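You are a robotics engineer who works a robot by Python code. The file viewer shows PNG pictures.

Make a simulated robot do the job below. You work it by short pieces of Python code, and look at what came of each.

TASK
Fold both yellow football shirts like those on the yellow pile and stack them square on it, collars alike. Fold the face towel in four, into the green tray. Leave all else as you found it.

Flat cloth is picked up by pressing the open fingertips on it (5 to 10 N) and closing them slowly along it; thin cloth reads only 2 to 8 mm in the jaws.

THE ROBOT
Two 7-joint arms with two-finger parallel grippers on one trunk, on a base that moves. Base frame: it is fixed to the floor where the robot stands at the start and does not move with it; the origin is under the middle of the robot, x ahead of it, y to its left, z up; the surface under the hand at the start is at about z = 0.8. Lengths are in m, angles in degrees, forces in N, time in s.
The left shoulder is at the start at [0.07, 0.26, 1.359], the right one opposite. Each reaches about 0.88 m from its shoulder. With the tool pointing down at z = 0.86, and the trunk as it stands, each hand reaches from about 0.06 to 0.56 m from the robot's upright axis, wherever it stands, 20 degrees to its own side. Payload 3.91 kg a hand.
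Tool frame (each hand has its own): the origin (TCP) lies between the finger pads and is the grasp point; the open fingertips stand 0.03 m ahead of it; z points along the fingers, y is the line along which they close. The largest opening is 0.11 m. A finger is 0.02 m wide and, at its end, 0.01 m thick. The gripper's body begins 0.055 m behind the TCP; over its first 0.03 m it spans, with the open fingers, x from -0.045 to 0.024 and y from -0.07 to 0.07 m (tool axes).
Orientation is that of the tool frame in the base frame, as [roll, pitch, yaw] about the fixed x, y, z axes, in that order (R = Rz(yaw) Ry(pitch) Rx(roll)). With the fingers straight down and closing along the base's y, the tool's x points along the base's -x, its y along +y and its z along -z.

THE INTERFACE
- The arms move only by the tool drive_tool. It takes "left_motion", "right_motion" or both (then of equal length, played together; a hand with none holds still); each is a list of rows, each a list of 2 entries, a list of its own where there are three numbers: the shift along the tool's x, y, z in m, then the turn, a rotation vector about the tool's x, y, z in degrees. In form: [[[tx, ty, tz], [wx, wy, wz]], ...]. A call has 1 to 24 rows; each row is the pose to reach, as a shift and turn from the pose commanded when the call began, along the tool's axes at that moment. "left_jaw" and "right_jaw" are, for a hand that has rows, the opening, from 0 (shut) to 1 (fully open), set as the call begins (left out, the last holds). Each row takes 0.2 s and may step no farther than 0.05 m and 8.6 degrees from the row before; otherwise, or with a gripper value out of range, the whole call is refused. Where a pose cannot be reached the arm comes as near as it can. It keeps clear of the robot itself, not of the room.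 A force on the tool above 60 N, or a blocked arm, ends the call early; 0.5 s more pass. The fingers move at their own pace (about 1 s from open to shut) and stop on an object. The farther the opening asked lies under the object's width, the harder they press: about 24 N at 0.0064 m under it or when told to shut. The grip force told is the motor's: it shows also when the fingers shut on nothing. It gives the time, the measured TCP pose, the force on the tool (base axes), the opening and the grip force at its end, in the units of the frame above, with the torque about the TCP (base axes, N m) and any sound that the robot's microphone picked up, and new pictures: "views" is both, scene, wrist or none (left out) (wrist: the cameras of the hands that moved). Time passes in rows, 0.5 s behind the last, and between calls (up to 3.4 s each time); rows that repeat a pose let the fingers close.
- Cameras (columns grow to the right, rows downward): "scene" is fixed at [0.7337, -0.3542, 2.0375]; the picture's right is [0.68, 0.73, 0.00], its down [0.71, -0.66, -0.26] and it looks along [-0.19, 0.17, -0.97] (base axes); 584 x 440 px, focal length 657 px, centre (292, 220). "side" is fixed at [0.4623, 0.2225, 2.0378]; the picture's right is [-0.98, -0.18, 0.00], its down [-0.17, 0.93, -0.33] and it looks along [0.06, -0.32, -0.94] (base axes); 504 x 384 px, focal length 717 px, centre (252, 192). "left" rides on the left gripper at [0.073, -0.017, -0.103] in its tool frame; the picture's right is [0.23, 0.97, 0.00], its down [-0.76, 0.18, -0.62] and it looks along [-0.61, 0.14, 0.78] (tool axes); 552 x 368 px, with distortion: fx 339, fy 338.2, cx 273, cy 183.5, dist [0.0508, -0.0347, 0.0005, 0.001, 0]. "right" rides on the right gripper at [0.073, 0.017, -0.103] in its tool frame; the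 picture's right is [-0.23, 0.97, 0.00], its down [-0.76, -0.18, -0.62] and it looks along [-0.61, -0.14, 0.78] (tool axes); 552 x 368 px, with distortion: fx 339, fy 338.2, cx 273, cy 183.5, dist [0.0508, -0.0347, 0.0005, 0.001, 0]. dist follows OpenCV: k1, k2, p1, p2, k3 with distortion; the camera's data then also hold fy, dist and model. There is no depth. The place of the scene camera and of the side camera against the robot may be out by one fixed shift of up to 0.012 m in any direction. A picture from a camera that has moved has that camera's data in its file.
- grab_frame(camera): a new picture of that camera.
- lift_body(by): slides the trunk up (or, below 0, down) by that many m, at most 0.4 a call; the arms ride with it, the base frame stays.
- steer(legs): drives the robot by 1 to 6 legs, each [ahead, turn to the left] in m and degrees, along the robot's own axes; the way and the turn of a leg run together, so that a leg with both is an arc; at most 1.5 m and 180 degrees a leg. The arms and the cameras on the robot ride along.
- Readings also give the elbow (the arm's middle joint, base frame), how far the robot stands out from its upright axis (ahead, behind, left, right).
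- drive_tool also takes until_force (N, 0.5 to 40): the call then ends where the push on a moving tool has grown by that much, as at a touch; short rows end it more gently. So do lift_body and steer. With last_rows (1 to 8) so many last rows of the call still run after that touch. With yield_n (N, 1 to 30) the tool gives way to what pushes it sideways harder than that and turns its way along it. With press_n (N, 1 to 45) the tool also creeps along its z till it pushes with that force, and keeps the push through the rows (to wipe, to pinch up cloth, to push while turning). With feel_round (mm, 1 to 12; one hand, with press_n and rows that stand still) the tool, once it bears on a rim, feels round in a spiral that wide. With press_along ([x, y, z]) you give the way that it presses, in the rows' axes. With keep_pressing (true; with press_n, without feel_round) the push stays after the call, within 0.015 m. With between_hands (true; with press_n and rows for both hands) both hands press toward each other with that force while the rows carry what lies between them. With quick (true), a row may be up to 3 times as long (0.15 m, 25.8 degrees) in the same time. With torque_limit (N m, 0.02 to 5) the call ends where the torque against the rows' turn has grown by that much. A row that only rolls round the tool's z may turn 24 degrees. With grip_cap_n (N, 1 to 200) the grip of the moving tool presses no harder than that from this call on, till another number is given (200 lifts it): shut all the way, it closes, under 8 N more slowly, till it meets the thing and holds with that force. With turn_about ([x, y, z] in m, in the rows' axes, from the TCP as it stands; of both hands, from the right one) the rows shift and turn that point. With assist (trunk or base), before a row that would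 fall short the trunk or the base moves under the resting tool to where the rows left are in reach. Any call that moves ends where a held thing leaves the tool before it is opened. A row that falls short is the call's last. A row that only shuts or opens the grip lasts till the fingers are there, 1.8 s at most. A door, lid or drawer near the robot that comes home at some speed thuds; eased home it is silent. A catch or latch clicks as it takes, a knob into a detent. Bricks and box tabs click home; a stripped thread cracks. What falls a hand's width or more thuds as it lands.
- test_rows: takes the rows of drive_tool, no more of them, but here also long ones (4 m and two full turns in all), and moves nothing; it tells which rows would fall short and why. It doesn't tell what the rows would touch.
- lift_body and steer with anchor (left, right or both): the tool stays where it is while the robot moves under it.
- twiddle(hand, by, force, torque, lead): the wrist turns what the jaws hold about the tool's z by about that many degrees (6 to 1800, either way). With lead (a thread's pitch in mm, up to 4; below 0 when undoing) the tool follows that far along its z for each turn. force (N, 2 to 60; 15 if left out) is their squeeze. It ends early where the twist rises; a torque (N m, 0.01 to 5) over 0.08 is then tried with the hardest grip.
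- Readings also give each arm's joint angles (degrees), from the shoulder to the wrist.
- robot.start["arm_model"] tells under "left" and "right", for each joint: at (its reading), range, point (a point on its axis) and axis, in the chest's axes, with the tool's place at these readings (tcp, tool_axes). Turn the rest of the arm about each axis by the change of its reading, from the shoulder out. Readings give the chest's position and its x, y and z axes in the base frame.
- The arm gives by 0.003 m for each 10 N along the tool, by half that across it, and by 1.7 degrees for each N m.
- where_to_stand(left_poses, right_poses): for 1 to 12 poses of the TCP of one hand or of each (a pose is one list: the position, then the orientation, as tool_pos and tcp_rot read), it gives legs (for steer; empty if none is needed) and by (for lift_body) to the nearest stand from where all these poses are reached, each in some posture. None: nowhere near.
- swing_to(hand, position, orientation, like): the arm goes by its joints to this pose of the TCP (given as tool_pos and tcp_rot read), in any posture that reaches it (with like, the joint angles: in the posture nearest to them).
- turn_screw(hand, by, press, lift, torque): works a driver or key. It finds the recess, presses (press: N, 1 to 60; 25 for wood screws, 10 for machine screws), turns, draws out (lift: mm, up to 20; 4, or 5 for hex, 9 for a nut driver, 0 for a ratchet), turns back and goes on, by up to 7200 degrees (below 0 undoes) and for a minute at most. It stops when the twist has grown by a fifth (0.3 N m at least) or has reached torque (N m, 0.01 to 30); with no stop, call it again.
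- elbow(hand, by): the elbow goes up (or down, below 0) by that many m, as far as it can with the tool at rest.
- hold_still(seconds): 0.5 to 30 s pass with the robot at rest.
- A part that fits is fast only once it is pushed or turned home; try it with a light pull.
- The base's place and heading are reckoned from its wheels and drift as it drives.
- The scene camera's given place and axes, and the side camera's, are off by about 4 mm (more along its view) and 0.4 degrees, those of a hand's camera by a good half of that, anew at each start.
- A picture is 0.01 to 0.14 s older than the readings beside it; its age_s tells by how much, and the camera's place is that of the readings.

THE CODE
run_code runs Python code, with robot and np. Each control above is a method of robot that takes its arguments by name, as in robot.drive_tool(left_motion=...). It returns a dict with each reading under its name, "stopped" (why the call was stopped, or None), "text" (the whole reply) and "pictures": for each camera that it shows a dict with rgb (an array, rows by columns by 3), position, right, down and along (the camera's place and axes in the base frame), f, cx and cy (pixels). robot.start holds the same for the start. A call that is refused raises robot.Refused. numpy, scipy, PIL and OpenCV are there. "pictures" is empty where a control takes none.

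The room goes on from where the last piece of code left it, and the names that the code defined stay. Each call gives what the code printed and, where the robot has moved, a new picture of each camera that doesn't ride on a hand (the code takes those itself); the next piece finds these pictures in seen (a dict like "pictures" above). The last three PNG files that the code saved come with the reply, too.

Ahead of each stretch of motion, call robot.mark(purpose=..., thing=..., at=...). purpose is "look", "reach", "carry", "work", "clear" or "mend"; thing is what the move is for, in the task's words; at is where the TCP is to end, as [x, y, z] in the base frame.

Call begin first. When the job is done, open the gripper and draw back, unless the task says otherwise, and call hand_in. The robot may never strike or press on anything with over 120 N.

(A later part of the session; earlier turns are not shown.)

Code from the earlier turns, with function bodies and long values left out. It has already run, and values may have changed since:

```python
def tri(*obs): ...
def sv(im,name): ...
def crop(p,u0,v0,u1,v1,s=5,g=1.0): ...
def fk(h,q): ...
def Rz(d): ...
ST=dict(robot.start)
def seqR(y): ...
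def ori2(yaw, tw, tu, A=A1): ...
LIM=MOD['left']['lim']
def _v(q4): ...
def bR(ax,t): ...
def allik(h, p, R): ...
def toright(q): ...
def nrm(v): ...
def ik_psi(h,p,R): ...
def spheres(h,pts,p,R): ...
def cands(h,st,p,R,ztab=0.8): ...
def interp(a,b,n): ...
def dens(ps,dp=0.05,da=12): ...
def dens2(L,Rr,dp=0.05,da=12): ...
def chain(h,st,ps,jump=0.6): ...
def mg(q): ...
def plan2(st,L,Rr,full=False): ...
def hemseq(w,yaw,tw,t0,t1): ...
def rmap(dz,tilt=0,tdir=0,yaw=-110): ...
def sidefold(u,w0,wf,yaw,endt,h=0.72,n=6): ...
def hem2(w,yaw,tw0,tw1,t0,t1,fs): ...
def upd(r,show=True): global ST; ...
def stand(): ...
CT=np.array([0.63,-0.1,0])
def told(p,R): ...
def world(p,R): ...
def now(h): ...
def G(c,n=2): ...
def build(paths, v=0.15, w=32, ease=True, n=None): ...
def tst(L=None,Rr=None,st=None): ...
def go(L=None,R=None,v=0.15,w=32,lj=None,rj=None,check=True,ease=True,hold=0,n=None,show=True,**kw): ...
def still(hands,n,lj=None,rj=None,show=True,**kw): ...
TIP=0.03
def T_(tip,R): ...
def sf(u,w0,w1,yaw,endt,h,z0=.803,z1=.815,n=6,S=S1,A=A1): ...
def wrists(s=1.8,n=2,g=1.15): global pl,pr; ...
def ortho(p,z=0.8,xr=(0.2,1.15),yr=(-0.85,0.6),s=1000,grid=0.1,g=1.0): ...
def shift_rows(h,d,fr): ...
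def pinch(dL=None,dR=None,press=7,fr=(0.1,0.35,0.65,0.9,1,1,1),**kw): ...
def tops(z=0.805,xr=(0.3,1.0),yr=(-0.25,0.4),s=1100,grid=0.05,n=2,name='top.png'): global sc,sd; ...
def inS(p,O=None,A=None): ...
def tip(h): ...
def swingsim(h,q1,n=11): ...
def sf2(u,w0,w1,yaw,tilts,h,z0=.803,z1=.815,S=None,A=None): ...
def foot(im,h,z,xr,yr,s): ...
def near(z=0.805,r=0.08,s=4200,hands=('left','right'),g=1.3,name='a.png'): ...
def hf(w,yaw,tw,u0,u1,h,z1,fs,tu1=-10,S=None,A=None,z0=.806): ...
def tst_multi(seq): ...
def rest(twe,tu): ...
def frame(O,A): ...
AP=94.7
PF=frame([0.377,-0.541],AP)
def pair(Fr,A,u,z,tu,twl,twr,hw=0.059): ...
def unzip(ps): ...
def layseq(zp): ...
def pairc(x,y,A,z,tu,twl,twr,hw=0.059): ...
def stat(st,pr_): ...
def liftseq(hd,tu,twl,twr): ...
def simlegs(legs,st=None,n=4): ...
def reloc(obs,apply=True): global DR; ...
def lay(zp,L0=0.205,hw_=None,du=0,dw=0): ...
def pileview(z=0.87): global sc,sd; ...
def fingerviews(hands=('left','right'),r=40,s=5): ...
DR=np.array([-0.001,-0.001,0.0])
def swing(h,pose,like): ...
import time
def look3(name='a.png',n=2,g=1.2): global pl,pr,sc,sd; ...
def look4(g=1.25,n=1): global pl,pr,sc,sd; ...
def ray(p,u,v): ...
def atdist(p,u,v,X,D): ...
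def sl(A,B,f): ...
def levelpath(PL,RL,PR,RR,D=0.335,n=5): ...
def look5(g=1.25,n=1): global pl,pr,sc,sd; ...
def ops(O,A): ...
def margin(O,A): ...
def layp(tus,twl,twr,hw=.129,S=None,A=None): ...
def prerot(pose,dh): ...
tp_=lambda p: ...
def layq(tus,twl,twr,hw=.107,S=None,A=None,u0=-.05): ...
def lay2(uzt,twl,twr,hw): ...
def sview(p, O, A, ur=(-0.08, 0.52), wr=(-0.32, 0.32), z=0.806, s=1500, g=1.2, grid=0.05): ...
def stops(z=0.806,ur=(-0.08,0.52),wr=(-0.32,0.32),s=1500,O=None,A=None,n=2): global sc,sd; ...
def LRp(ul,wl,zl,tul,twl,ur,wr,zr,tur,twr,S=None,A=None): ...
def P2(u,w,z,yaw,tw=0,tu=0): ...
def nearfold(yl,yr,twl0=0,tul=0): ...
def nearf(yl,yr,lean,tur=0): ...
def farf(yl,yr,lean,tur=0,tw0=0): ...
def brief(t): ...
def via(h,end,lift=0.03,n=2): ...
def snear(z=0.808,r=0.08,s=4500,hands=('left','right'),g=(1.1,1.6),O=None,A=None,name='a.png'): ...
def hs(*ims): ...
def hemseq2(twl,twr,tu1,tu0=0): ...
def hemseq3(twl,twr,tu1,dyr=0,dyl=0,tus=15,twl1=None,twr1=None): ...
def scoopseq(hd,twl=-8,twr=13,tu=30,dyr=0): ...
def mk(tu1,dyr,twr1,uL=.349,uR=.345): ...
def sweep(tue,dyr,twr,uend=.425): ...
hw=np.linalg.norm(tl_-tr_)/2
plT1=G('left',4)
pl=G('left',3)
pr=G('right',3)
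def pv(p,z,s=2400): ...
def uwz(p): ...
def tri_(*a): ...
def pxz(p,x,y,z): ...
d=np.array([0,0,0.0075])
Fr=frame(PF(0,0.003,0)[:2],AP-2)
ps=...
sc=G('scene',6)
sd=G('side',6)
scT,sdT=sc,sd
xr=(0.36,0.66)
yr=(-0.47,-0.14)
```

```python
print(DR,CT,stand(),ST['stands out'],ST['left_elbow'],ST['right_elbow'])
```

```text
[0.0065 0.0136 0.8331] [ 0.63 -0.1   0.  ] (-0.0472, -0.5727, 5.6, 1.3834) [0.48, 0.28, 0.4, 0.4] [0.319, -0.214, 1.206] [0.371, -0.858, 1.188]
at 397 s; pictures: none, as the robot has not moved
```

```python
def towelseq(yc=-0.21,x0=0.47):
    h=.0985
    A_=[pairc(.425,-.3015,90,.86,0,-10,-18,h),pairc(.425,-.3015,90,.803,0,-10,-18,h)]
    B_=[pairc(.435,-.29,90,.90,0,-10,-10,h),pairc(.46,-.26,90,1.03,-5,-10,0,h),pairc(.47,-.23,90,1.14,-10,-12,10,h),pairc(.46,yc,90,1.20,-15,-12,12,h)]
    C_=[pairc(x0-.02,yc,90,1.15,-10,-12,12,h),pairc(x0+.06,yc,90,1.08,-5,-10,10,h),pairc(x0+.15,yc,90,1.01,0,-10,10,h),pairc(x0+.22,yc,90,.965,0,-10,10,h),pairc(x0+.17,yc,90,.93,-5,-10,10,h),pairc(x0+.09,yc,90,.87,-10,-10,10,h),pairc(x0+.02,yc,90,.815,-15,-10,10,h),pairc(x0-.03,yc,90,.83,-15,-10,10,h)]
    D_=[pairc(x0+.095,yc,0,.86,0,-10,10,.062),pairc(x0+.095,yc,0,.803,0,-10,10,.062),pairc(x0+.095,yc,5,.90,0,-10,10,.062),pairc(x0+.12,yc-.02,45,.98,0,-10,10,.062),pairc(x0+.2,yc-.15,90,.99,-15,-10,10,.062)]
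    return A_,B_,C_,D_
A_,B_,C_,D_=towelseq()
t=time.time()
for s in [(0.10,-0.30,0),(0.15,-0.33,0),(0.10,-0.25,0),(0.12,-0.33,10)]:
    for zc in (1.383,1.33):
        print(s,zc,[plan2((*s,zc),*unzip(q)) for q in (A_+B_,C_,D_)])
print(time.time()-t)
```

```text
(0.1, -0.3, 0) 1.383 [('L', ('noik', 9), 13), ('L', ('noik', 0), 18), ('R', ('break', 7), 13)]
(0.1, -0.3, 0) 1.33 [('L', ('noik', 8), 13), ('L', ('noik', 0), 18), ('R', ('break', 6), 13)]
(0.15, -0.33, 0) 1.383 [('L', ('noik', 7), 13), ('L', ('noik', 0), 18), ('R', ('break', 7), 13)]
(0.15, -0.33, 0) 1.33 [('L', ('noik', 5), 13), ('L', ('noik', 0), 18), ('R', ('noik', 6), 13)]
(0.1, -0.25, 0) 1.383 [('L', ('noik', 10), 13), ('L', ('noik', 0), 18), ('R', ('break', 6), 13)]
(0.1, -0.25, 0) 1.33 [('L', ('noik', 10), 13), ('L', ('noik', 0), 18), ('R', ('break', 6), 13)]
(0.12, -0.33, 10) 1.383 [('L', ('noik', 11), 13), ('L', ('noik', 0), 18), ('R', ('break', 7), 13)]
(0.12, -0.33, 10) 1.33 [('L', ('noik', 11), 13), ('L', ('noik', 0), 18), ('R', ('noik', 7), 13)]
2.2174668312072754
at 397 s; pictures: none, as the robot has not moved
```

```python
print('margin, cols distance .25...70')
for zc in (1.383,):
  for zt in [0.803,0.97,1.08,1.15,1.21]:
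    for tu in [0,-20,-40,-60]:
        print(zc,zt,tu,[int(stat((0,0,0,zc),pairc(x,0,90,zt,tu,-12,12,.0985))) for x in np.arange(.25,.71,.05)],[int(stat((0,0,0,zc),pairc(x,0.1,90,zt,tu,-12,12,.0985))) for x in np.arange(.25,.71,.05)])
print(robot.start['text'][:1500])
```

```text
margin, cols distance .25...70
1.383 0.803 0 [29, 34, 33, 35, 35, 35, 33, 23, -1, -1] [26, 29, 30, 30, 28, 25, 18, 10, -1, -1]
1.383 0.803 -20 [26, 29, 34, 40, 46, 47, 44, 39, 33, 18] [22, 26, 31, 37, 36, 34, 30, 26, 17, -1]
1.383 0.803 -40 [32, 33, 36, 40, 45, 50, 48, 45, 40, 34] [28, 29, 31, 36, 38, 37, 35, 31, 27, 18]
1.383 0.803 -60 [-1, 40, 40, 40, 41, 43, 43, 41, 38, 32] [2, 28, 29, 29, 30, 31, 30, 28, 24, 15]
1.383 0.97 0 [1, 8, 16, 25, 30, 29, 31, 29, 27, 16] [-1, 4, 12, 21, 28, 28, 26, 22, 12, -1]
1.383 0.97 -20 [-1, 1, 7, 14, 22, 30, 33, 34, 36, 34] [-1, -1, 3, 9, 18, 28, 30, 29, 27, 21]
1.383 0.97 -40 [-1, 1, 2, 9, 17, 25, 33, 42, 48, 45] [-1, -1, 1, 6, 13, 21, 29, 36, 35, 31]
1.383 0.97 -60 [-1, 9, 11, 15, 20, 26, 33, 40, 49, 48] [-1, 5, 7, 11, 16, 22, 29, 37, 37, 35]
1.383 1.08 0 [-1, -1, 6, 16, 26, 29, 29, 27, 24, 16] [-1, -1, 2, 11, 22, 27, 26, 23, 16, 7]
1.383 1.08 -20 [-1, -1, -1, 3, 12, 22, 28, 31, 32, 32] [-1, -1, -1, -1, 8, 18, 28, 28, 27, 23]
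1.383 1.08 -40 [-1, -1, -1, -1, 4, 12, 21, 31, 36, 39] [-1, -1, -1, -1, -1, 8, 18, 28, 31, 31]
1.383 1.08 -60 [-1, -1, -1, -1, 3, 10, 18, 26, 35, 45] [-1, -1, -1, -1, -1, 6, 14, 23, 32, 38]
1.383 1.15 0 [-1, -1, 4, 14, 24, 28, 28, 26, 24, 15] [-1, -1, -1, 9, 20, 25, 25, 23, 16, 1]
1.383 1.15 -20 [-1, -1, -1, -1, 9, 19, 29, 30, 30, 31] [-1, -1, -1, -1, 5, 15, 26, 28, 27, 23]
1.383 1.15 -40 [-1, -1, -1, -1, -1, 7, 17, 27, 33, 35] [-1, -1, -1, -1, -1, 3, 13, 24, 29, 29]
1.383 1.15 -60 [-1, -1, -1, -1, -1, -1, 6, 21, 31, 41] [-1, -1, -1, -1, -1, -1, 6, 17, 27, 37]
1.383 1.21 0 [-1, -1, 4, 14, 24, 28, 28, 24, 22, 8] [-1, -1, -1, 10, 21, 25, 24, 23, 15, 1]
1.383 1.21 -20 [-1, -1, -1, -1, 9, 19, 28, 30, 29, 28] [-1, -1, -1, -1, 5, 15, 26, 26, 26, 22]
1.383 1.21 -40 [-1, -1, -1, -1, -1, 6, 16, 26, 29, 33] [-1, -1, -1, -1, -1, 1, 12, 23, 29, 28]
1.383 1.21 -60 [-1, -1, -1, -1, -1, -1, 8, 18, 28, 38] [-1, -1, -1, -1, -1, -1, 4, 13, 24, 32]
time_s: 0.0
left_tool_pos: [0.631, 0.0536, 1.0409]
left_tcp_rot: [-180.0, 0.0, 180.0]
left_force: [0.0, 0.0, 0.0]
left_moment: [0.0, 0.0, 0.0]
left_opening: 0.1099
left_gripper_force: 0.0
left_joint angles: [46.5, -15.0, -13.6, 66.3, -0.4, -114.6, 20.6]
left_elbow: [0.354, 0.155, 1.13]
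right_tool_pos: [0.4465, -0.3427, 1.0472]
right_tcp_rot: [-180.0, -0.1, 180.0]
right_force: [0.0, 0.0, 0.0]
right_moment: [0.0, 0.0, 0.0]
right_opening: 0.1099
right_gripper_force: 0.1
right_joint angles: [97.1, 50.7, -111.0, 117.1, -74.2, -2.9, 155.2]
right_elbow: [0.331, -0.535, 1.38]
trunk travel left (down, up): [-0.869, 0.071]
robot x, y, heading: [0.0024, 0.0025, -0.1]
stands out: [0.68, 0.28, 0.33, 0.61]
chest position: [0.0003, -0.0002, 1.3587]
chest axes: [[1.0, 0.0, -0.0002], [0.0, 1.0, 0.0002], [0.0002, -0.0002, 1.0]]
at 397 s; pictures: none, as the robot has not moved
```

```python
def towelseq(yc=-0.22,x0=0.52,AD=0):
    h=.0985
    A_=[pairc(.425,-.3015,90,.90,0,-10,-18,h),pairc(.425,-.3015,90,.803,0,-10,-18,h)]
    B_=[pairc(.44,-.29,90,.90,0,-10,-10,h),pairc(.49,-.26,90,1.03,0,-10,0,h),pairc(.53,yc,90,1.20,0,-12,12,h)]
    C_=[pairc(x0-.01,yc,90,1.15,3,-12,12,h),pairc(x0+.10,yc,90,1.05,0,-10,10,h),pairc(x0+.21,yc,90,.965,0,-10,10,h),pairc(x0+.09,yc,90,.87,-10,-10,10,h),pairc(x0+.02,yc,90,.815,-15,-10,10,h),pairc(x0-.03,yc,90,.86,-15,-10,10,h)]
    xm=x0+.095
    D_=[pairc(xm-.03,yc,45,.90,0,-10,10,.075),pairc(xm,yc,AD,.86,0,-10,10,.062),pairc(xm,yc,AD,.803,0,-10,10,.062),pairc(xm,yc,AD+5,.90,0,-10,10,.062),pairc(xm+.02,yc,45,.98,0,-10,10,.062),pairc(xm+.05,yc-.10,90,.99,-15,-10,10,.062)]
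    return A_,B_,C_,D_
P0=[pair(PF,AP,.05,1.0,-25,-12,5,.085)]
for s,yc in [((0.12,-0.32,0),-.22),((0.12,-0.36,0),-.22),((0.14,-0.32,0),-.20),((0.14,-0.36,8),-.20)]:
    A_,B_,C_,D_=towelseq(yc)
    for zc in (1.383,):
        seq=[(stand(),*P0[0])]+[((*s,zc),*q) for q in A_+B_+C_+D_]
        print(s,yc,zc,tst_multi(seq))
```

```text
(0.12, -0.32, 0) -0.22 1.383 left : row 5, 6, 7, 8, 9, 10, 11, 17, 18 (row 5: joint 6 at its end ; short by 0.14 m and 0.0 degrees; AP; ) || right : row 2, 3, 4, 5, 6, 7, 8, 9, 10, 11, 12, 13, 14, 15, 16, 17, 18 (row 2: the arm would meet the robot's body; short by 0.108 m and 30.0 degrees; AP; )
(0.12, -0.36, 0) -0.22 1.383 left : row 4, 5, 6, 7, 8, 9, 10, 11, 17, 18 (row 4: the arm would meet the robot's body; short by 0.003 m and 0.0 degrees; AP; ) || right : row 2, 3, 4, 5, 6, 7, 8, 9, 10, 11, 12, 13, 14, 15, 16, 17, 18 (row 2: the arm would meet the robot's body; short by 0.123 m and 31.0 degrees; AP; )
(0.14, -0.32, 0) -0.2 1.383 left : row 5, 6, 7, 8, 9, 10, 11, 13, 17, 18 (row 5: joint 6 at its end ; short by 0.14 m and 0.0 degrees; AP; ) || right : row 2, 3, 4, 5, 6, 7, 8, 9, 10, 11, 12, 13, 14, 15, 16, 17, 18 (row 2: the arm would meet the robot's body; short by 0.12 m and 31.0 degrees; AP; )
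(0.14, -0.36, 8) -0.2 1.383 left : row 5, 6, 7, 8, 9, 10, 11, 17, 18 (row 5: joint 6 at its end ; short by 0.145 m and 0.0 degrees; AP; ) || right : row 2, 3, 4, 5, 6, 7, 8, 9, 10, 11, 12, 13, 14, 15, 16, 17, 18 (row 2: the arm would meet the robot's body; short by 0.124 m and 33.0 degrees; AP; )
at 397 s; pictures: scene, side
```

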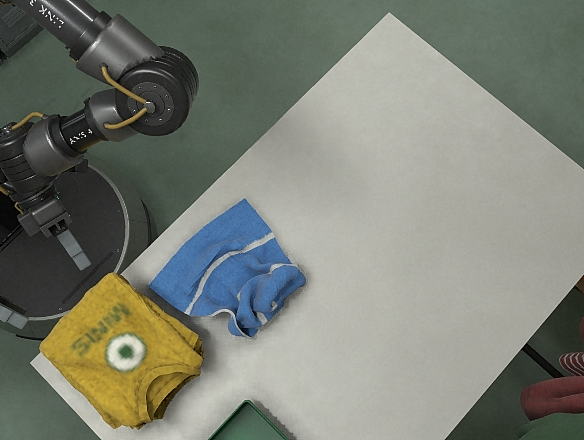

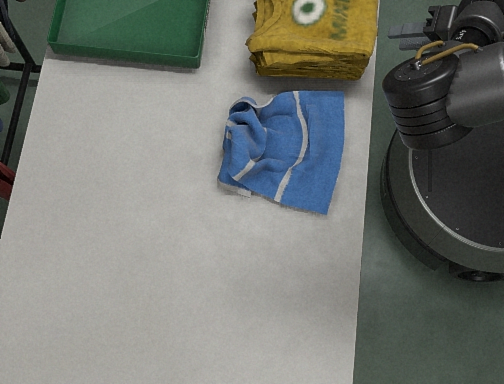

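```python
def rel(x,y,z,tu,twl,twr,h):  # pair given relative to the base, returned as (stand, l, r) for tst_multi
    c=stand(); b=world(np.array([c[0],c[1],0]),np.eye(3))[0]; hd=c[2]-DR[2]
    p=b+Rz(hd)@np.array([x,y,0]); return (c,*pairc(p[0],p[1],90+hd,z,tu,twl,twr,h))
s=(0.12,-0.32,0,1.383); A_,B_,C_,D_=towelseq(-.22)
for name,pre in [('a',[rel(.40,0,1.0,-40,-12,12,.08),rel(.46,0,1.02,-15,-12,12,.09),rel(.44,0,1.02,0,-12,12,.0985)]),
                 ('b',[rel(.42,0,1.0,-35,-12,12,.08),rel(.46,0,1.02,0,-12,12,.0985)]),
                 ('c',[rel(.40,0,1.0,-30,-20,20,.08),rel(.42,0,1.02,0,-20,20,.0985)]),
                 ('d',[rel(.42,0,1.0,-35,-12,12,.08),rel(.52,0,1.02,-15,-12,12,.0985),rel(.48,0,1.02,0,-12,12,.0985)])]:
    print(name,tst_multi(pre))
    print('  ',tst_multi(pre+[(s,*q) for q in A_+B_+C_+D_]))
```

```text
a left : row 2, 3 (row 2: joint 6 at its end ; short by 0.014 m and 5.0 degrees; AP; ) || right : row 2, 3 (row 2: joint 6 at its end ; short by 0.015 m and 5.0 degrees; AP; )
   left : row 2, 3, 4, 7, 8, 9, 10, 11, 12, 13, 19, 20 (row 2: joint 6 at its end ; short by 0.014 m and 5.0 degrees; AP; ) || right : row 2, 3, 4, 5, 6, 7, 8, 9, 10, 11, 12, 13, 15, 16, 17, 18, 19, 20 (row 2: joint 6 at its end ; short by 0.015 m and 5.0 degrees; AP; )
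b left : row 2 (row 2: joint 6 at its end ; short by 0.033 m and 18.0 degrees; AP; ) || right : row 2 (row 2: joint 6 at its end ; short by 0.032 m and 18.0 degrees; AP; )
   left : row 2, 3, 6, 7, 8, 9, 10, 11, 12, 18, 19 (row 2: joint 6 at its end ; short by 0.033 m and 18.0 degrees; AP; ) || right : row 2, 3, 4, 5, 6, 7, 8, 9, 10, 11, 12, 13, 14, 15, 16, 17, 18, 19 (row 2: joint 6 at its end ; short by 0.032 m and 18.0 degrees; AP; )
c left : row 1, 2 (row 1: the arm can't take that pose from this posture; short by 0.032 m and 11.0 degrees; AP; ) || right : row 1, 2 (row 1: the arm can't take that pose from this posture; short by 0.032 m and 11.0 degrees; AP; )
   left : row 1, 2, 3, 6, 7, 8, 9, 10, 11, 12, 18, 19 (row 1: the arm can't take that pose from this posture; short by 0.032 m and 11.0 degrees; AP; ) || right : row 1, 2, 3, 4, 5, 6, 7, 8, 9, 10, 11, 12, 14, 15, 16, 17, 18, 19 (row 1: the arm can't take that pose from this posture; short by 0.032 m and 11.0 degrees; AP; )
d left : row 2, 3 (row 2: the arm would meet the robot's body; short by 0.004 m and 1.0 degrees; AP; ) || right : row 2, 3 (row 2: the arm would meet the robot's body; short by 0.004 m and 1.0 degrees; AP; )
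   left : row 2, 3, 4, 7, 8, 9, 10, 11, 12, 13, 19, 20 (row 2: the arm would meet the robot's body; short by 0.004 m and 1.0 degrees; AP; ) || right : row 2, 3, 4, 5, 6, 7, 8, 9, 10, 11, 12, 13, 15, 16, 17, 18, 19, 20 (row 2: the arm would meet the robot's body; short by 0.004 m and 1.0 degrees; AP; )
at 397 s; pictures: scene, side
```

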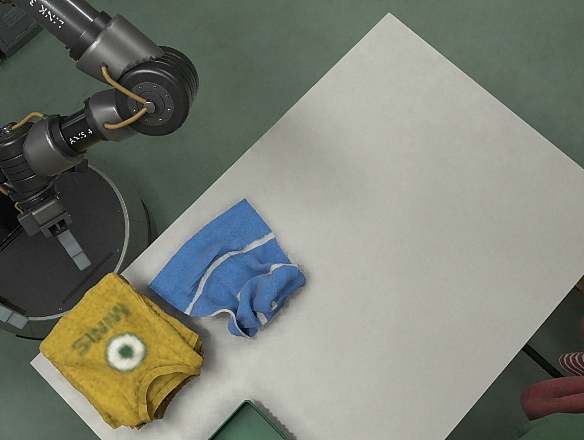

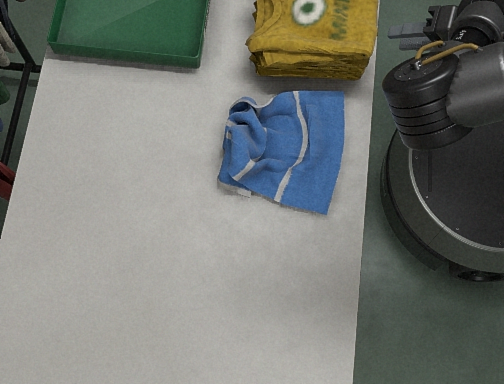

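```python
print(np.degrees(LIM['left']) if isinstance(LIM,dict) else LIM)
def lst(h,s,p,R):
    q,C,rad=cands(h,s,p,R)
    o=np.argsort(q[:,2]) if len(q) else []
    for i in o: print('   ',np.degrees(q[i]).round().astype(int),'mg %.0f'%mg(q[i:i+1])[0])
s0=(0,0,0,1.383)
for nm,a in [('now',(.375,0,90,.938,-52,-12,12,.066)),('pinch',(.305,.02,90,.803,0,-10,-18,.0985))]:
    pp=pairc(*a)
    for h,P_ in zip(('left','right'),pp):
        print(nm,h); lst(h,s0,*P_)
```

```text
[[-1.1519  2.9671]
 [-0.4014  2.5656]
 [-2.5656  2.5656]
 [ 0.0349  2.5133]
 [-1.4661  1.4661]
 [-2.0071  2.0071]
 [-3.002   3.002 ]]
now left
    [  70    5 -143  126  -12 -102   65] mg 4
    [  68    7 -139  126  -18 -102   66] mg 8
    [  66    9 -135  126  -24 -102   67] mg 12
    [  64   10 -132  126  -27 -103   68] mg 12
    [  63   11 -130  126  -30 -102   68] mg 13
    [  61   13 -126  126  -36 -103   69] mg 12
    [  58   15 -121  126  -42 -103   70] mg 12
    [  55   16 -117  126  -48 -103   71] mg 12
    [  52   17 -112  126  -54 -104   72] mg 11
    [  51   17 -111  126  -54 -104   72] mg 11
    [  48   18 -107  125  -60 -104   73] mg 11
    [  45   19 -102  125  -66 -104   74] mg 11
    [  41   19  -97  125  -72 -105   75] mg 10
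    [  40   19  -95  125  -74 -105   75] mg 10
    [  38   20  -92  125  -77 -105   76] mg 7
    [   1   16  -78  125   80  -48 -104] mg 4
    [  -2   15  -73  125   75  -47 -105] mg 9
    [  -5   14  -68  125   70  -47 -105] mg 14
    [  -8   12  -64  125   66  -46 -106] mg 18
    [ -11   11  -60  125   61  -46 -106] mg 19
    [ -14    9  -55  126   57  -46 -107] mg 18
    [ -17    7  -51  126   52  -45 -108] mg 18
    [ -17    6  -51  126   52  -45 -108] mg 18
    [ -18    5  -49  126   50  -45 -108] mg 18
    [ -24   -1  -40  126   39  -44 -110] mg 18
    [ -26   -3  -36  126   35  -44 -111] mg 18
    [ -28   -6  -33  126   30  -44 -112] mg 17
now right
    [  70    5 -143  126  -12 -102   65] mg 4
    [  68    7 -139  126  -18 -102   66] mg 8
    [  66    9 -135  126  -24 -102   67] mg 12
    [  64   10 -132  126  -27 -103   68] mg 12
    [  63   11 -130  126  -30 -102   68] mg 13
    [  61   13 -126  126  -36 -103   69] mg 12
    [  58   15 -121  126  -42 -103   70] mg 12
    [  55   16 -117  126  -48 -103   71] mg 12
    [  52   17 -112  126  -54 -104   72] mg 11
    [  51   17 -111  126  -54 -104   72] mg 11
    [  48   18 -107  125  -60 -104   73] mg 11
    [  45   19 -102  125  -66 -104   74] mg 11
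    [  41   19  -97  125  -72 -105   75] mg 10
    [  40   19  -95  125  -74 -105   75] mg 10
    [  38   20  -92  125  -77 -105   76] mg 7
    [   1   16  -78  125   80  -48 -104] mg 4
    [  -2   15  -73  125   75  -47 -105] mg 9
    [  -5   14  -68  125   70  -47 -105] mg 14
    [  -8   12  -64  125   66  -46 -106] mg 18
    [ -11   11  -60  125   61  -46 -106] mg 19
    [ -14    9  -55  126   57  -46 -107] mg 18
    [ -17    7  -51  126   52  -45 -108] mg 18
    [ -17    6  -51  126   52  -45 -108] mg 18
    [ -18    5  -49  126   50  -45 -108] mg 18
    [ -24   -1  -40  126   39  -44 -110] mg 18
    [ -26   -3  -36  126   35  -44 -111] mg 18
    [ -28   -6  -33  126   30  -44 -112] mg 17
pinch left
    [  74   11 -144  110  -26  -32   86] mg 3
    [  71   14 -139  110  -31  -33   83] mg 8
    [  69   16 -135  110  -34  -34   81] mg 12
    [  69   16 -134  110  -35  -34   81] mg 13
    [  67   18 -130  110  -38  -35   79] mg 17
    [  65   19 -128  110  -40  -35   78] mg 19
    [  63   21 -123  109  -43  -36   76] mg 24
    [  61   22 -121  109  -45  -36   76] mg 26
    [  58   24 -116  109  -49  -37   74] mg 31
    [  55   25 -110  109  -52  -38   72] mg 32
    [  52   26 -105  109  -56  -40   70] mg 28
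    [  51   27 -103  108  -57  -40   70] mg 27
    [  48   27 -100  108  -59  -41   68] mg 25
    [ 47  28 -97 108 -61 -42  68] mg 23
    [ 41  28 -89 108 -66 -44  65] mg 18
    [ 38  28 -83 107 -70 -45  63] mg 14
    [ 38  28 -82 107 -70 -45  63] mg 14
    [ 34  28 -77 107 -73 -47  62] mg 11
    [ 31  27 -72 106 -77 -48  60] mg 7
    [ 28  26 -67 106 -80 -50  58] mg 4
    [ 28  26 -66 106 -81 -50  58] mg 3
    [  -1    8  -48  106   81 -101 -122] mg 3
    [  -2    7  -46  106   77 -100 -120] mg 7
    [  -3    7  -44  107   74 -100 -119] mg 10
    [  -4    6  -42  107   70  -99 -117] mg 14
    [  -7    4  -38  108   61  -98 -112] mg 17
    [  -7    4  -37  108   59  -98 -111] mg 17
    [  -9    3  -34  109   52  -97 -108] mg 18
    [ -10    2  -32  109   48  -97 -106] mg 18
    [ -10    1  -30  109   44  -97 -104] mg 18
    [-12   0 -26 110  35 -96 -99] mg 19
    [-13  -2 -23 110  26 -96 -94] mg 19
    [-14  -4 -19 111  18 -95 -90] mg 19
    [-15  -5 -16 111   9 -95 -86] mg 18
    [-16  -7 -12 111   1 -95 -81] mg 16
    [-16  -9  -8 111  -8 -95 -76] mg 14
    [-16 -11  -5 111 -16 -95 -72] mg 12
    [-16 -12  -1 110 -25 -96 -68] mg 11
    [-15 -14   3 110 -33 -96 -63] mg 9
    [-12 -20  13 108 -57 -98 -50] mg 3
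    [-12 -21  15 108 -60 -98 -50] mg 2
pinch right
    [  74  -20 -146   93  -58  -10  117] mg 1
    [  73  -19 -143   92  -60  -11  116] mg 4
    [  71  -17 -140   92  -64  -13  114] mg 6
    [  69  -15 -137   91  -67  -15  112] mg 8
    [  67  -13 -132   90  -71  -17  110] mg 10
    [  64  -11 -128   89  -76  -20  109] mg 8
    [  64  -10 -127   89  -77  -21  108] mg 7
    [  60   -8 -121   88  -83  -25  106] mg 1
at 397 s; pictures: none, as the robot has not moved
```

```python
import itertools
res=[]
for x1,z1,tu1,tw1 in itertools.product((.37,.40),(.945,.97),(-40,-25),(5,12,20)):
    pre=[rel(x1,0,z1,tu1,-tw1,tw1,.07),rel(.40,0,.99,-10,-12,12,.085),rel(.42,0,1.01,0,-12,12,.0985)]
    print((x1,z1,tu1,tw1),brief(tst_multi(pre)))
```

```text
(0.37, 0.945, -40, 5) left : row 2, 3 (row 2: joint 6 at its end  0.009/4.0 |  right : row 2, 3 (row 2: joint 6 at its end  0.009/4.0
(0.37, 0.945, -40, 12) left : row 2, 3 (row 2: joint 6 at its end  0.009/4.0 |  right : row 2, 3 (row 2: joint 6 at its end  0.009/4.0
(0.37, 0.945, -40, 20) left : row 2, 3 (row 2: the arm can't take that pose from this posture 0.06 |  right : row 2, 3 (row 2: the arm can't take that pose from this posture 0.
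(0.37, 0.945, -25, 5) left : row 2, 3 (row 2: joint 6 at its end  0.012/3.0 |  right : row 2, 3 (row 2: joint 6 at its end  0.015/4.0
(0.37, 0.945, -25, 12) left : row 2, 3 (row 2: joint 6 at its end  0.012/3.0 |  right : row 2, 3 (row 2: joint 6 at its end  0.012/3.0
(0.37, 0.945, -25, 20) right : row 1, 2, 3 (row 1: the arm can't take that pose from this posture 
(0.37, 0.97, -40, 5) left : row 2, 3 (row 2: joint 6 at its end  0.009/5.0 |  right : row 2, 3 (row 2: joint 6 at its end  0.009/5.0
(0.37, 0.97, -40, 12) left : row 2, 3 (row 2: joint 6 at its end  0.008/5.0 |  right : row 2, 3 (row 2: joint 6 at its end  0.008/5.0
(0.37, 0.97, -40, 20) left : row 2, 3 (row 2: the arm can't take that pose from this posture 0.04 |  right : row 2, 3 (row 2: the arm can't take that pose from this posture 0.
(0.37, 0.97, -25, 5) left : row 2, 3 (row 2: joint 6 at its end  0.012/4.0 |  right : row 2, 3 (row 2: joint 6 at its end  0.013/4.0
(0.37, 0.97, -25, 12) left : row 2, 3 (row 2: joint 6 at its end  0.012/4.0 |  right : row 2, 3 (row 2: joint 6 at its end  0.012/4.0
(0.37, 0.97, -25, 20) left : row 1, 2, 3 (row 1: the arm can't take that pose from this posture 0 |  right : row 1, 2, 3 (row 1: the arm can't take that pose from this posture
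(0.4, 0.945, -40, 5) left : row 2, 3 (row 2: joint 6 at its end  0.007/4.0 |  right : row 2, 3 (row 2: joint 6 at its end  0.007/4.0
(0.4, 0.945, -40, 12) left : row 2, 3 (row 2: joint 6 at its end  0.007/4.0 |  right : row 2, 3 (row 2: joint 6 at its end  0.007/4.0
(0.4, 0.945, -40, 20) left : row 2 (row 2: joint 3 at its end  0.053/30.0 |  right : row 2 (row 2: joint 3 at its end  0.054/30.0
(0.4, 0.945, -25, 5) left : row 2, 3 (row 2: joint 6 at its end  0.011/3.0 |  right : row 2, 3 (row 2: joint 6 at its end  0.011/3.0
(0.4, 0.945, -25, 12) left : row 2, 3 (row 2: joint 6 at its end  0.01/3.0 |  right : row 2, 3 (row 2: joint 6 at its end  0.01/3.0
(0.4, 0.945, -25, 20) OK
(0.4, 0.97, -40, 5) left : row 2, 3 (row 2: joint 6 at its end  0.005/4.0 |  right : row 2, 3 (row 2: joint 6 at its end  0.006/5.0
(0.4, 0.97, -40, 12) left : row 2, 3 (row 2: joint 6 at its end  0.005/4.0 |  right : row 2, 3 (row 2: joint 6 at its end  0.005/5.0
(0.4, 0.97, -40, 20) right : row 1, 2, 3 (row 1: the arm can't take that pose from this posture 
(0.4, 0.97, -25, 5) left : row 2, 3 (row 2: joint 6 at its end  0.008/5.0 |  right : row 2, 3 (row 2: joint 6 at its end  0.009/5.0
(0.4, 0.97, -25, 12) left : row 2, 3 (row 2: joint 6 at its end  0.007/4.0 |  right : row 2, 3 (row 2: joint 6 at its end  0.007/4.0
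(0.4, 0.97, -25, 20) left : row 1, 2, 3 (row 1: the arm can't take that pose from this posture 0 |  right : row 1, 2, 3 (row 1: the arm can't take that pose from this posture
at 397 s; pictures: scene, side
```

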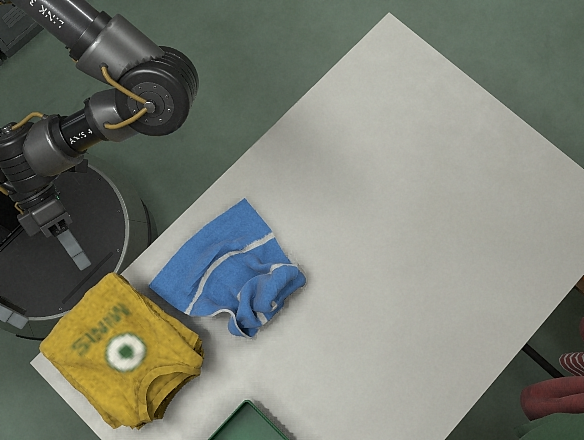

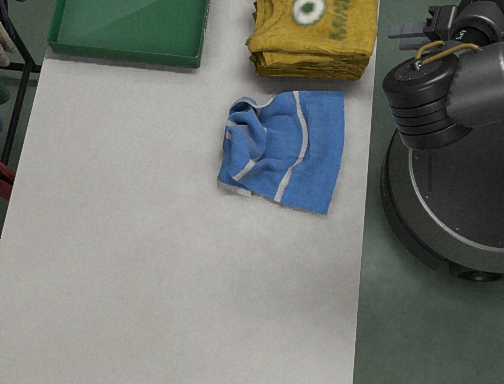

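```python
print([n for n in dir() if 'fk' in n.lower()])
for bx,by,hd in itertools.product((.08,.12,.16),(-.24,-.29,-.34),(0,)):
    yc=by+.10; x0=bx+.40
    A_,B_,C_,D_=towelseq(yc,x0)
    top=pairc(x0+.01,yc,90,1.2,0,-12,12,.0985)
    print((bx,by,hd),[int(stat((bx,by,hd,1.383),q)) for q in (A_[0],A_[1],top,C_[2],C_[4],D_[2],D_[4])], [int(stat((bx,by,hd,1.383),pairc(.425,-.3015,90,.803,0,-10,t_,.0985))) for t_ in (-14,-10)])
```

```text
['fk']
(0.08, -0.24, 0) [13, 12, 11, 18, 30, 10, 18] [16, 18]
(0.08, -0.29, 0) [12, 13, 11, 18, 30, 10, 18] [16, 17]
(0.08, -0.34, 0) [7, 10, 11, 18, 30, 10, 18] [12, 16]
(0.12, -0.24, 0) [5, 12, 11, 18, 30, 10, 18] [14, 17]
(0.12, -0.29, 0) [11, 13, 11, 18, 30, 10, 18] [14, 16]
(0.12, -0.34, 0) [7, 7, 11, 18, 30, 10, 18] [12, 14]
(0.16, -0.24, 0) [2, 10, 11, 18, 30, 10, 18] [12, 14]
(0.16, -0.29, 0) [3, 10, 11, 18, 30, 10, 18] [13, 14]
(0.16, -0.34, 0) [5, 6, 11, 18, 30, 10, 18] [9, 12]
at 397 s; pictures: none, as the robot has not moved
```

```python
c=stand()
_,TL,TR=rel(.355,.098,1.0,0,-10,0,0); _,_,TR=rel(.355,-.115,1.0,0,-10,-4,0)
SW={}
for h,P_ in (('left',TL),('right',TR)):
    q,C,rad=cands(h,c,*told(*P_)); q0=np.radians(ST[h+'_joint angles'])
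    m=mg(q); sel=np.where((q[:,2]<-1.5)&(q[:,5]>-1.2))[0]; i=sel[np.argmax(m[sel])]; SW[h]=(P_,np.degrees(q[i]))
    print(h,np.degrees(q0).round(),np.degrees(q[i]).round(),m[i])
```

```text
left [  64.   13. -126.  124.  -43.  -97.   77.] [  87.   20. -109.  130.  -66.  -18.  105.] 14.440161681021557
right [  61.   14. -124.  124.  -33. -101.   66.] [  99.    5. -125.  127.  -61.  -10.  117.] 17.34899545929562
at 397 s; pictures: none, as the robot has not moved
```

```python
def c2w(p,R,c=None):
    c=c or stand(); Rb=Rz(c[2]); return world(Rb@p+[c[0],c[1],c[3]],Rb@R)
for h in ('left','right'):
    q0=np.radians(ST[h+'_joint angles']); q1=np.radians(SW[h][1]); print(h)
    for f in np.linspace(0,1,7):
        p,R,pts,_=fk(h,q0+(q1-q0)*f); p,R=c2w(p,R)
        sg=-1 if h=='left' else 1
        print('  %.2f tip'%f,uwz(p+TIP*R[:,2]),'cam',uwz(p+R@np.array([.073,.017*sg,-.103])),'tilt %.0f'%np.degrees(np.arccos(-R[2,2])))
```

```text
left
  0.00 tip [0.04  0.071 0.938] cam [0.138 0.173 0.996] tilt 53
  0.17 tip [0.039 0.061 0.936] cam [0.124 0.169 1.003] tilt 45
  0.33 tip [0.042 0.057 0.938] cam [0.113 0.167 1.016] tilt 38
  0.50 tip [0.049 0.059 0.946] cam [0.107 0.17  1.034] tilt 30
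  0.67 tip [0.059 0.067 0.959] cam [0.103 0.175 1.057] tilt 23
  0.83 tip [0.071 0.081 0.977] cam [0.101 0.184 1.085] tilt 16
  1.00 tip [0.084 0.099 1.   ] cam [0.101 0.194 1.118] tilt 10
right
  0.00 tip [ 0.044 -0.061  0.938] cam [ 0.149 -0.156  0.996] tilt 53
  0.17 tip [ 0.044 -0.032  0.938] cam [ 0.129 -0.142  1.001] tilt 47
  0.33 tip [ 0.05  -0.019  0.94 ] cam [ 0.117 -0.135  1.013] tilt 39
  0.50 tip [ 0.06  -0.022  0.945] cam [ 0.109 -0.137  1.032] tilt 30
  0.67 tip [ 0.07  -0.041  0.954] cam [ 0.104 -0.147  1.058] tilt 20
  0.83 tip [ 0.078 -0.072  0.972] cam [ 0.102 -0.161  1.094] tilt 9
  1.00 tip [ 0.085 -0.113  1.   ] cam [ 0.101 -0.176  1.138] tilt 4
at 397 s; pictures: none, as the robot has not moved
```

```python
robot.mark(purpose='reach',thing='blue face towel: its two near corners',at=[0.425,-0.30,0.835])
r=swing('left',*SW['left']); r=swing('right',*SW['right'])
c=stand(); b=world(np.array([c[0],c[1],0]),np.eye(3))[0]; s_=(b[0],b[1],c[2]-DR[2]); print(s_)
for legs in [[[0.09,66],[0.18,0],[0.09,-71]],[[0.1,70],[0.17,0],[0.1,-75]]]:
    print(simlegs(legs,s_)[[3,7,11]])
print(tip('left'),tip('right'))
```

```text
t 399.3 stopped: None [] base [-0.0475, -0.5718, 5.6] zc 1.3835
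   L [0.2956, -0.4349, 1.0296] [180.0, 10.2, 95.4] F [0.2, -0.4, -0.3] op 0.0317 g 0.0 q [87, 20, -109, 130, -66, -18, 105]
   R [0.3289, -0.6034, 0.9561] [-127.3, 7.3, -77.1] F [0.0, -0.1, -0.5] op 0.0314 g 0.1 q [61, 14, -124, 124, -33, -100, 66]
t 401.8 stopped: None [] base [-0.0475, -0.5718, 5.6] zc 1.3831
   L [0.2955, -0.4352, 1.0293] [180.0, 10.2, 95.4] F [0.2, -0.1, -0.4] op 0.0317 g 0.1 q [87, 20, -109, 130, -66, -18, 105]
   R [0.3169, -0.6506, 1.0304] [-180.0, -4.0, -84.4] F [0.1, 0.8, -0.5] op 0.0314 g 0.0 q [98, 6, -122, 127, -63, -10, 116]
(np.float64(-0.06082364411372787), np.float64(-0.5762568403920302), np.float64(4.766859220222847))
[[ 0.0065 -0.5241 70.7669]
 [ 0.0657 -0.3542 70.7669]
 [ 0.1346 -0.3055 -0.2331]]
[[ 0.0113 -0.5162 74.7669]
 [ 0.056  -0.3522 74.7669]
 [ 0.13   -0.2958 -0.2331]]
[ 0.2844 -0.4491  0.9998] [ 0.3024 -0.6615  1.0005]
at 402 s; pictures: scene, side
```

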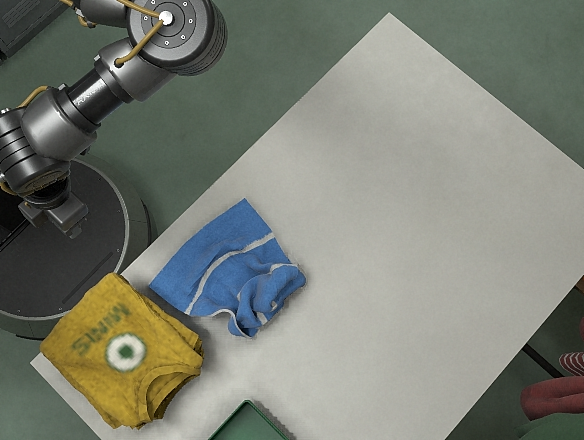

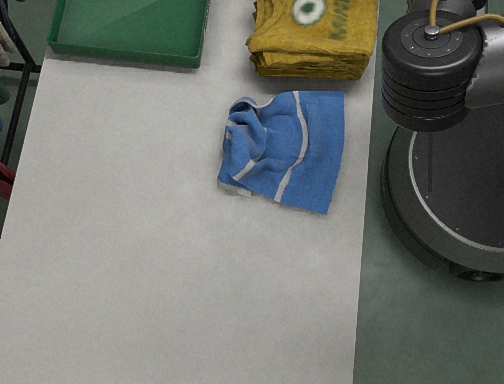

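```python
legs=[[0.07,66],[0.22,0],[0.06,-70.8]]
print(simlegs(legs,s_)[[3,7,11]])
r=upd(robot.steer(legs=legs))
wrists(2)
```

```text
[[-0.0085 -0.5357 70.7669]
 [ 0.064  -0.328  70.7669]
 [ 0.1098 -0.2954 -0.0331]]
t 409.6 stopped: None [] base [0.1248, -0.2991, 2.3] zc 1.3831
   L [0.4726, -0.1775, 1.0296] [-180.0, 10.2, 92.2] F [0.2, -0.4, -0.1] op 0.0317 g 0.1 q [87, 20, -109, 130, -66, -18, 105]
   R [0.4829, -0.3932, 1.0295] [-180.0, -3.9, -87.5] F [-0.3, 0.6, -0.6] op 0.0314 g 0.0 q [98, 6, -122, 127, -63, -10, 116]
at 410 s; pictures: scene, side, wr.png
```

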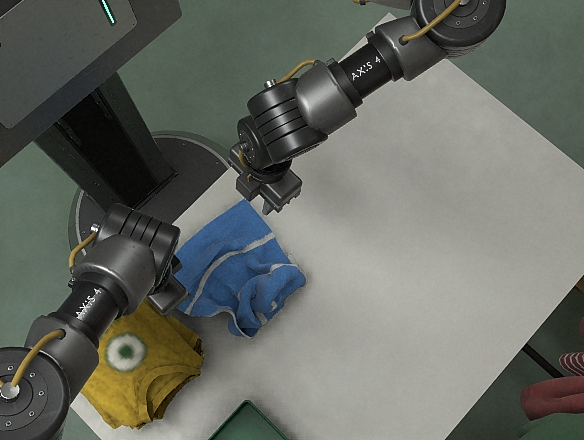

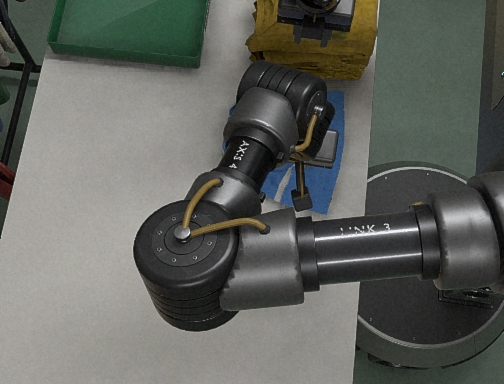

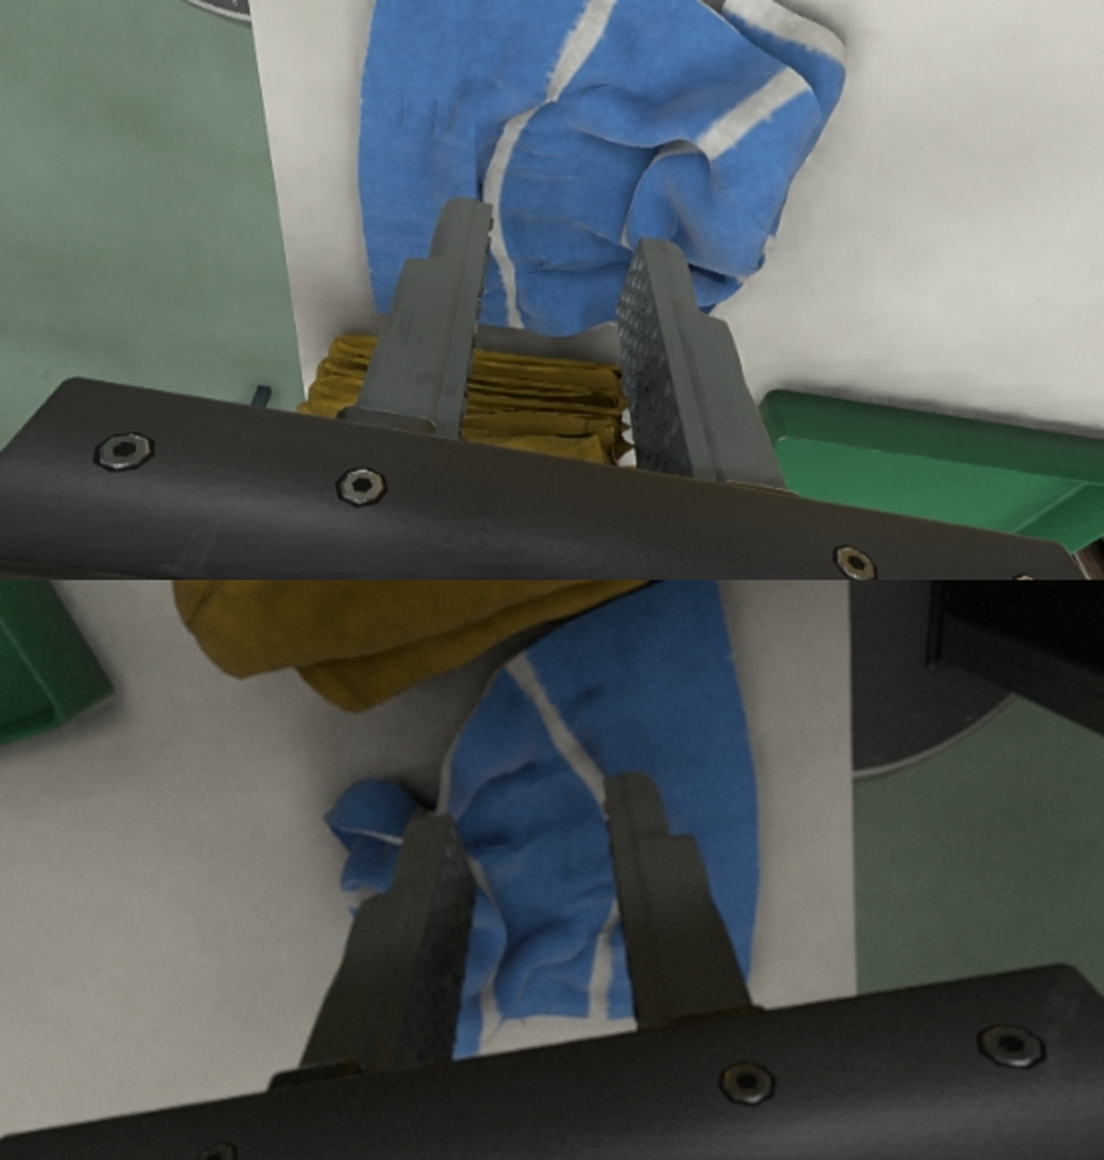

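```python
SR=tri(pxz(scT,.4925,-.409,.806),pxz(sdT,.494,-.409,.806))[0]; SL=tri(pxz(scT,.490,-.1865,.806),pxz(sdT,.491,-.185,.806))[0]; print(SR,SL)
reloc([(pl,516/2,326/2,SR),(pr,512/2,80/2,SR),(pr,598/2,436/2,SL),(pl,778/2,437/2,[.6865,-.4272,.838]),(pr,60/2,142/2,[.6865,-.4272,.838]),(pl,378/2,313/2,[.4026,-.4269,.802])])
pl=G('left',3); pr=G('right',3)
xr=(0.34,0.70); yr=(-0.50,-0.14)
sv(np.hstack([ortho(pl,0.804,xr,yr,2600,0.05,1.1),ortho(pr,0.804,xr,yr,2600,0.05,1.7)]),'top.png')
A_,B_,C_,D_=towelseq(-.20,.52)
print(tst(*unzip(A_+B_+C_+D_)))
c=stand(); print(world(np.array([c[0],c[1],0]),np.eye(3))[0],c[2]-DR[2],tip('left'),tip('right'))
```

```text
[ 0.4934 -0.4086  0.8077] [ 0.4904 -0.186   0.8045]
DR [0.0065 0.0136 0.8331] -> [0.0028 0.0137 1.1631] res [-0.0004 -0.0001  0.001  -0.002   0.0014  0.0002  0.0008  0.0035 -0.0011 -0.001  -0.0019  0.0006]
left : row 14 (row 14: joint 3 at its end ; short by 0.006 m and 0.0 degrees; AP; )
[ 0.116  -0.2991  0.    ] 1.1368594614678564 [ 0.4681 -0.1933  1.0001] [ 0.474  -0.4059  0.9996]
at 410 s; pictures: scene, side, top.png
```

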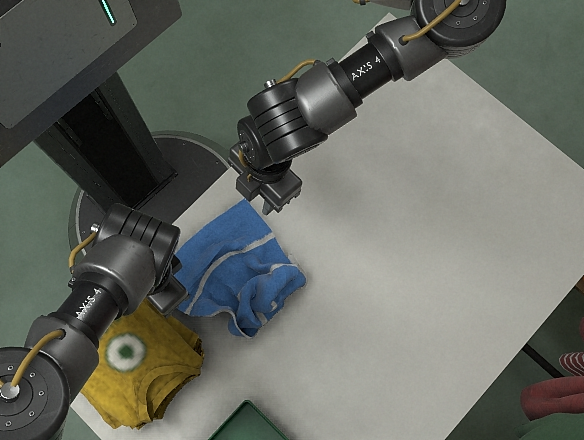

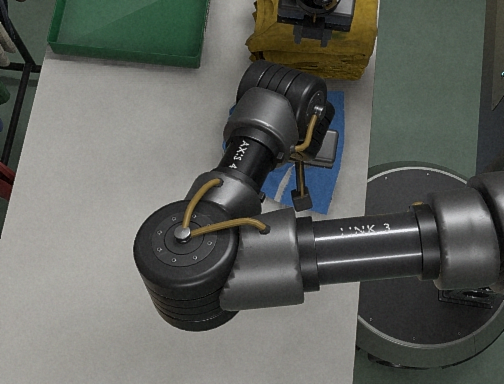

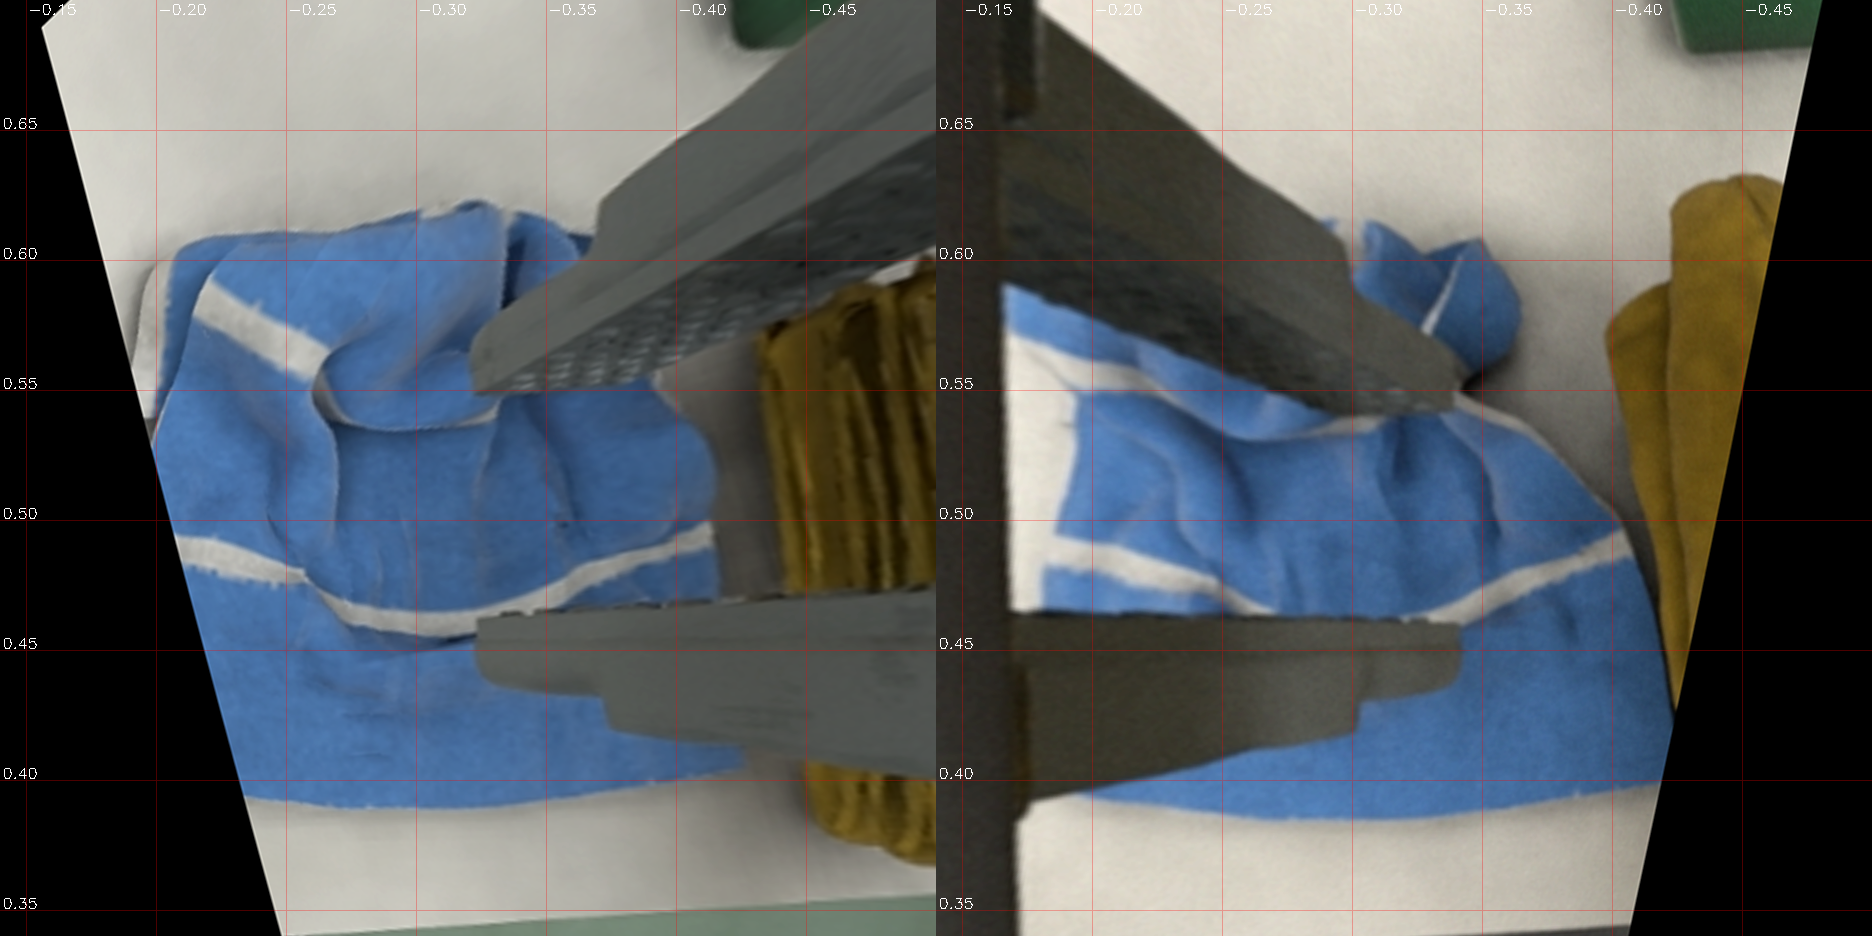

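```python
def PT(x,y,z,h,tw,tu=0,dy=0): return T_([x,y,z],ori2((270 if h=='left' else 90)+dy,tw,tu,90))
L=[PT(.44,-.200,.91,'left',-8),PT(.4245,-.201,.84,'left',-7),PT(.4245,-.201,.815,'left',-7)]
R=[PT(.445,-.396,.91,'right',-15),PT(.4285,-.399,.84,'right',-15),PT(.4285,-.400,.815,'right',-15)]
print(tst(L+[PT(.4245,-.201,.80,'left',-7)],R+[PT(.4285,-.400,.80,'right',-15)]))
robot.mark(purpose='reach',thing='blue face towel: its two near corners',at=[0.426,-0.30,0.835])
r=go(L,R,v=0.14,lj=0.32,rj=0.32)
wrists(2); near(z=0.803,g=1.5)
```

```text
every row is in reach
t 411.9 stopped: None ["left joints allow a turn about the tool's z of: [260.0, -90.0]", "right joints allow a turn about the tool's z of: [60.0, -290.0]"] base [0.1247, -0.2991, 2.4] zc 1.3825
   L [0.429, -0.187, 0.8443] [179.8, 6.9, 90.9] F [0.2, -0.4, 0.2] op 0.0347 g 0.0 q [63, 15, -119, 108, -54, -35, 84]
   R [0.437, -0.3825, 0.844] [179.9, -14.8, -88.6] F [0.2, 0.9, -0.2] op 0.0356 g 0.1 q [70, -6, -132, 99, -69, -21, 111]
at 412 s; pictures: scene, side, wr.png, a.png
```

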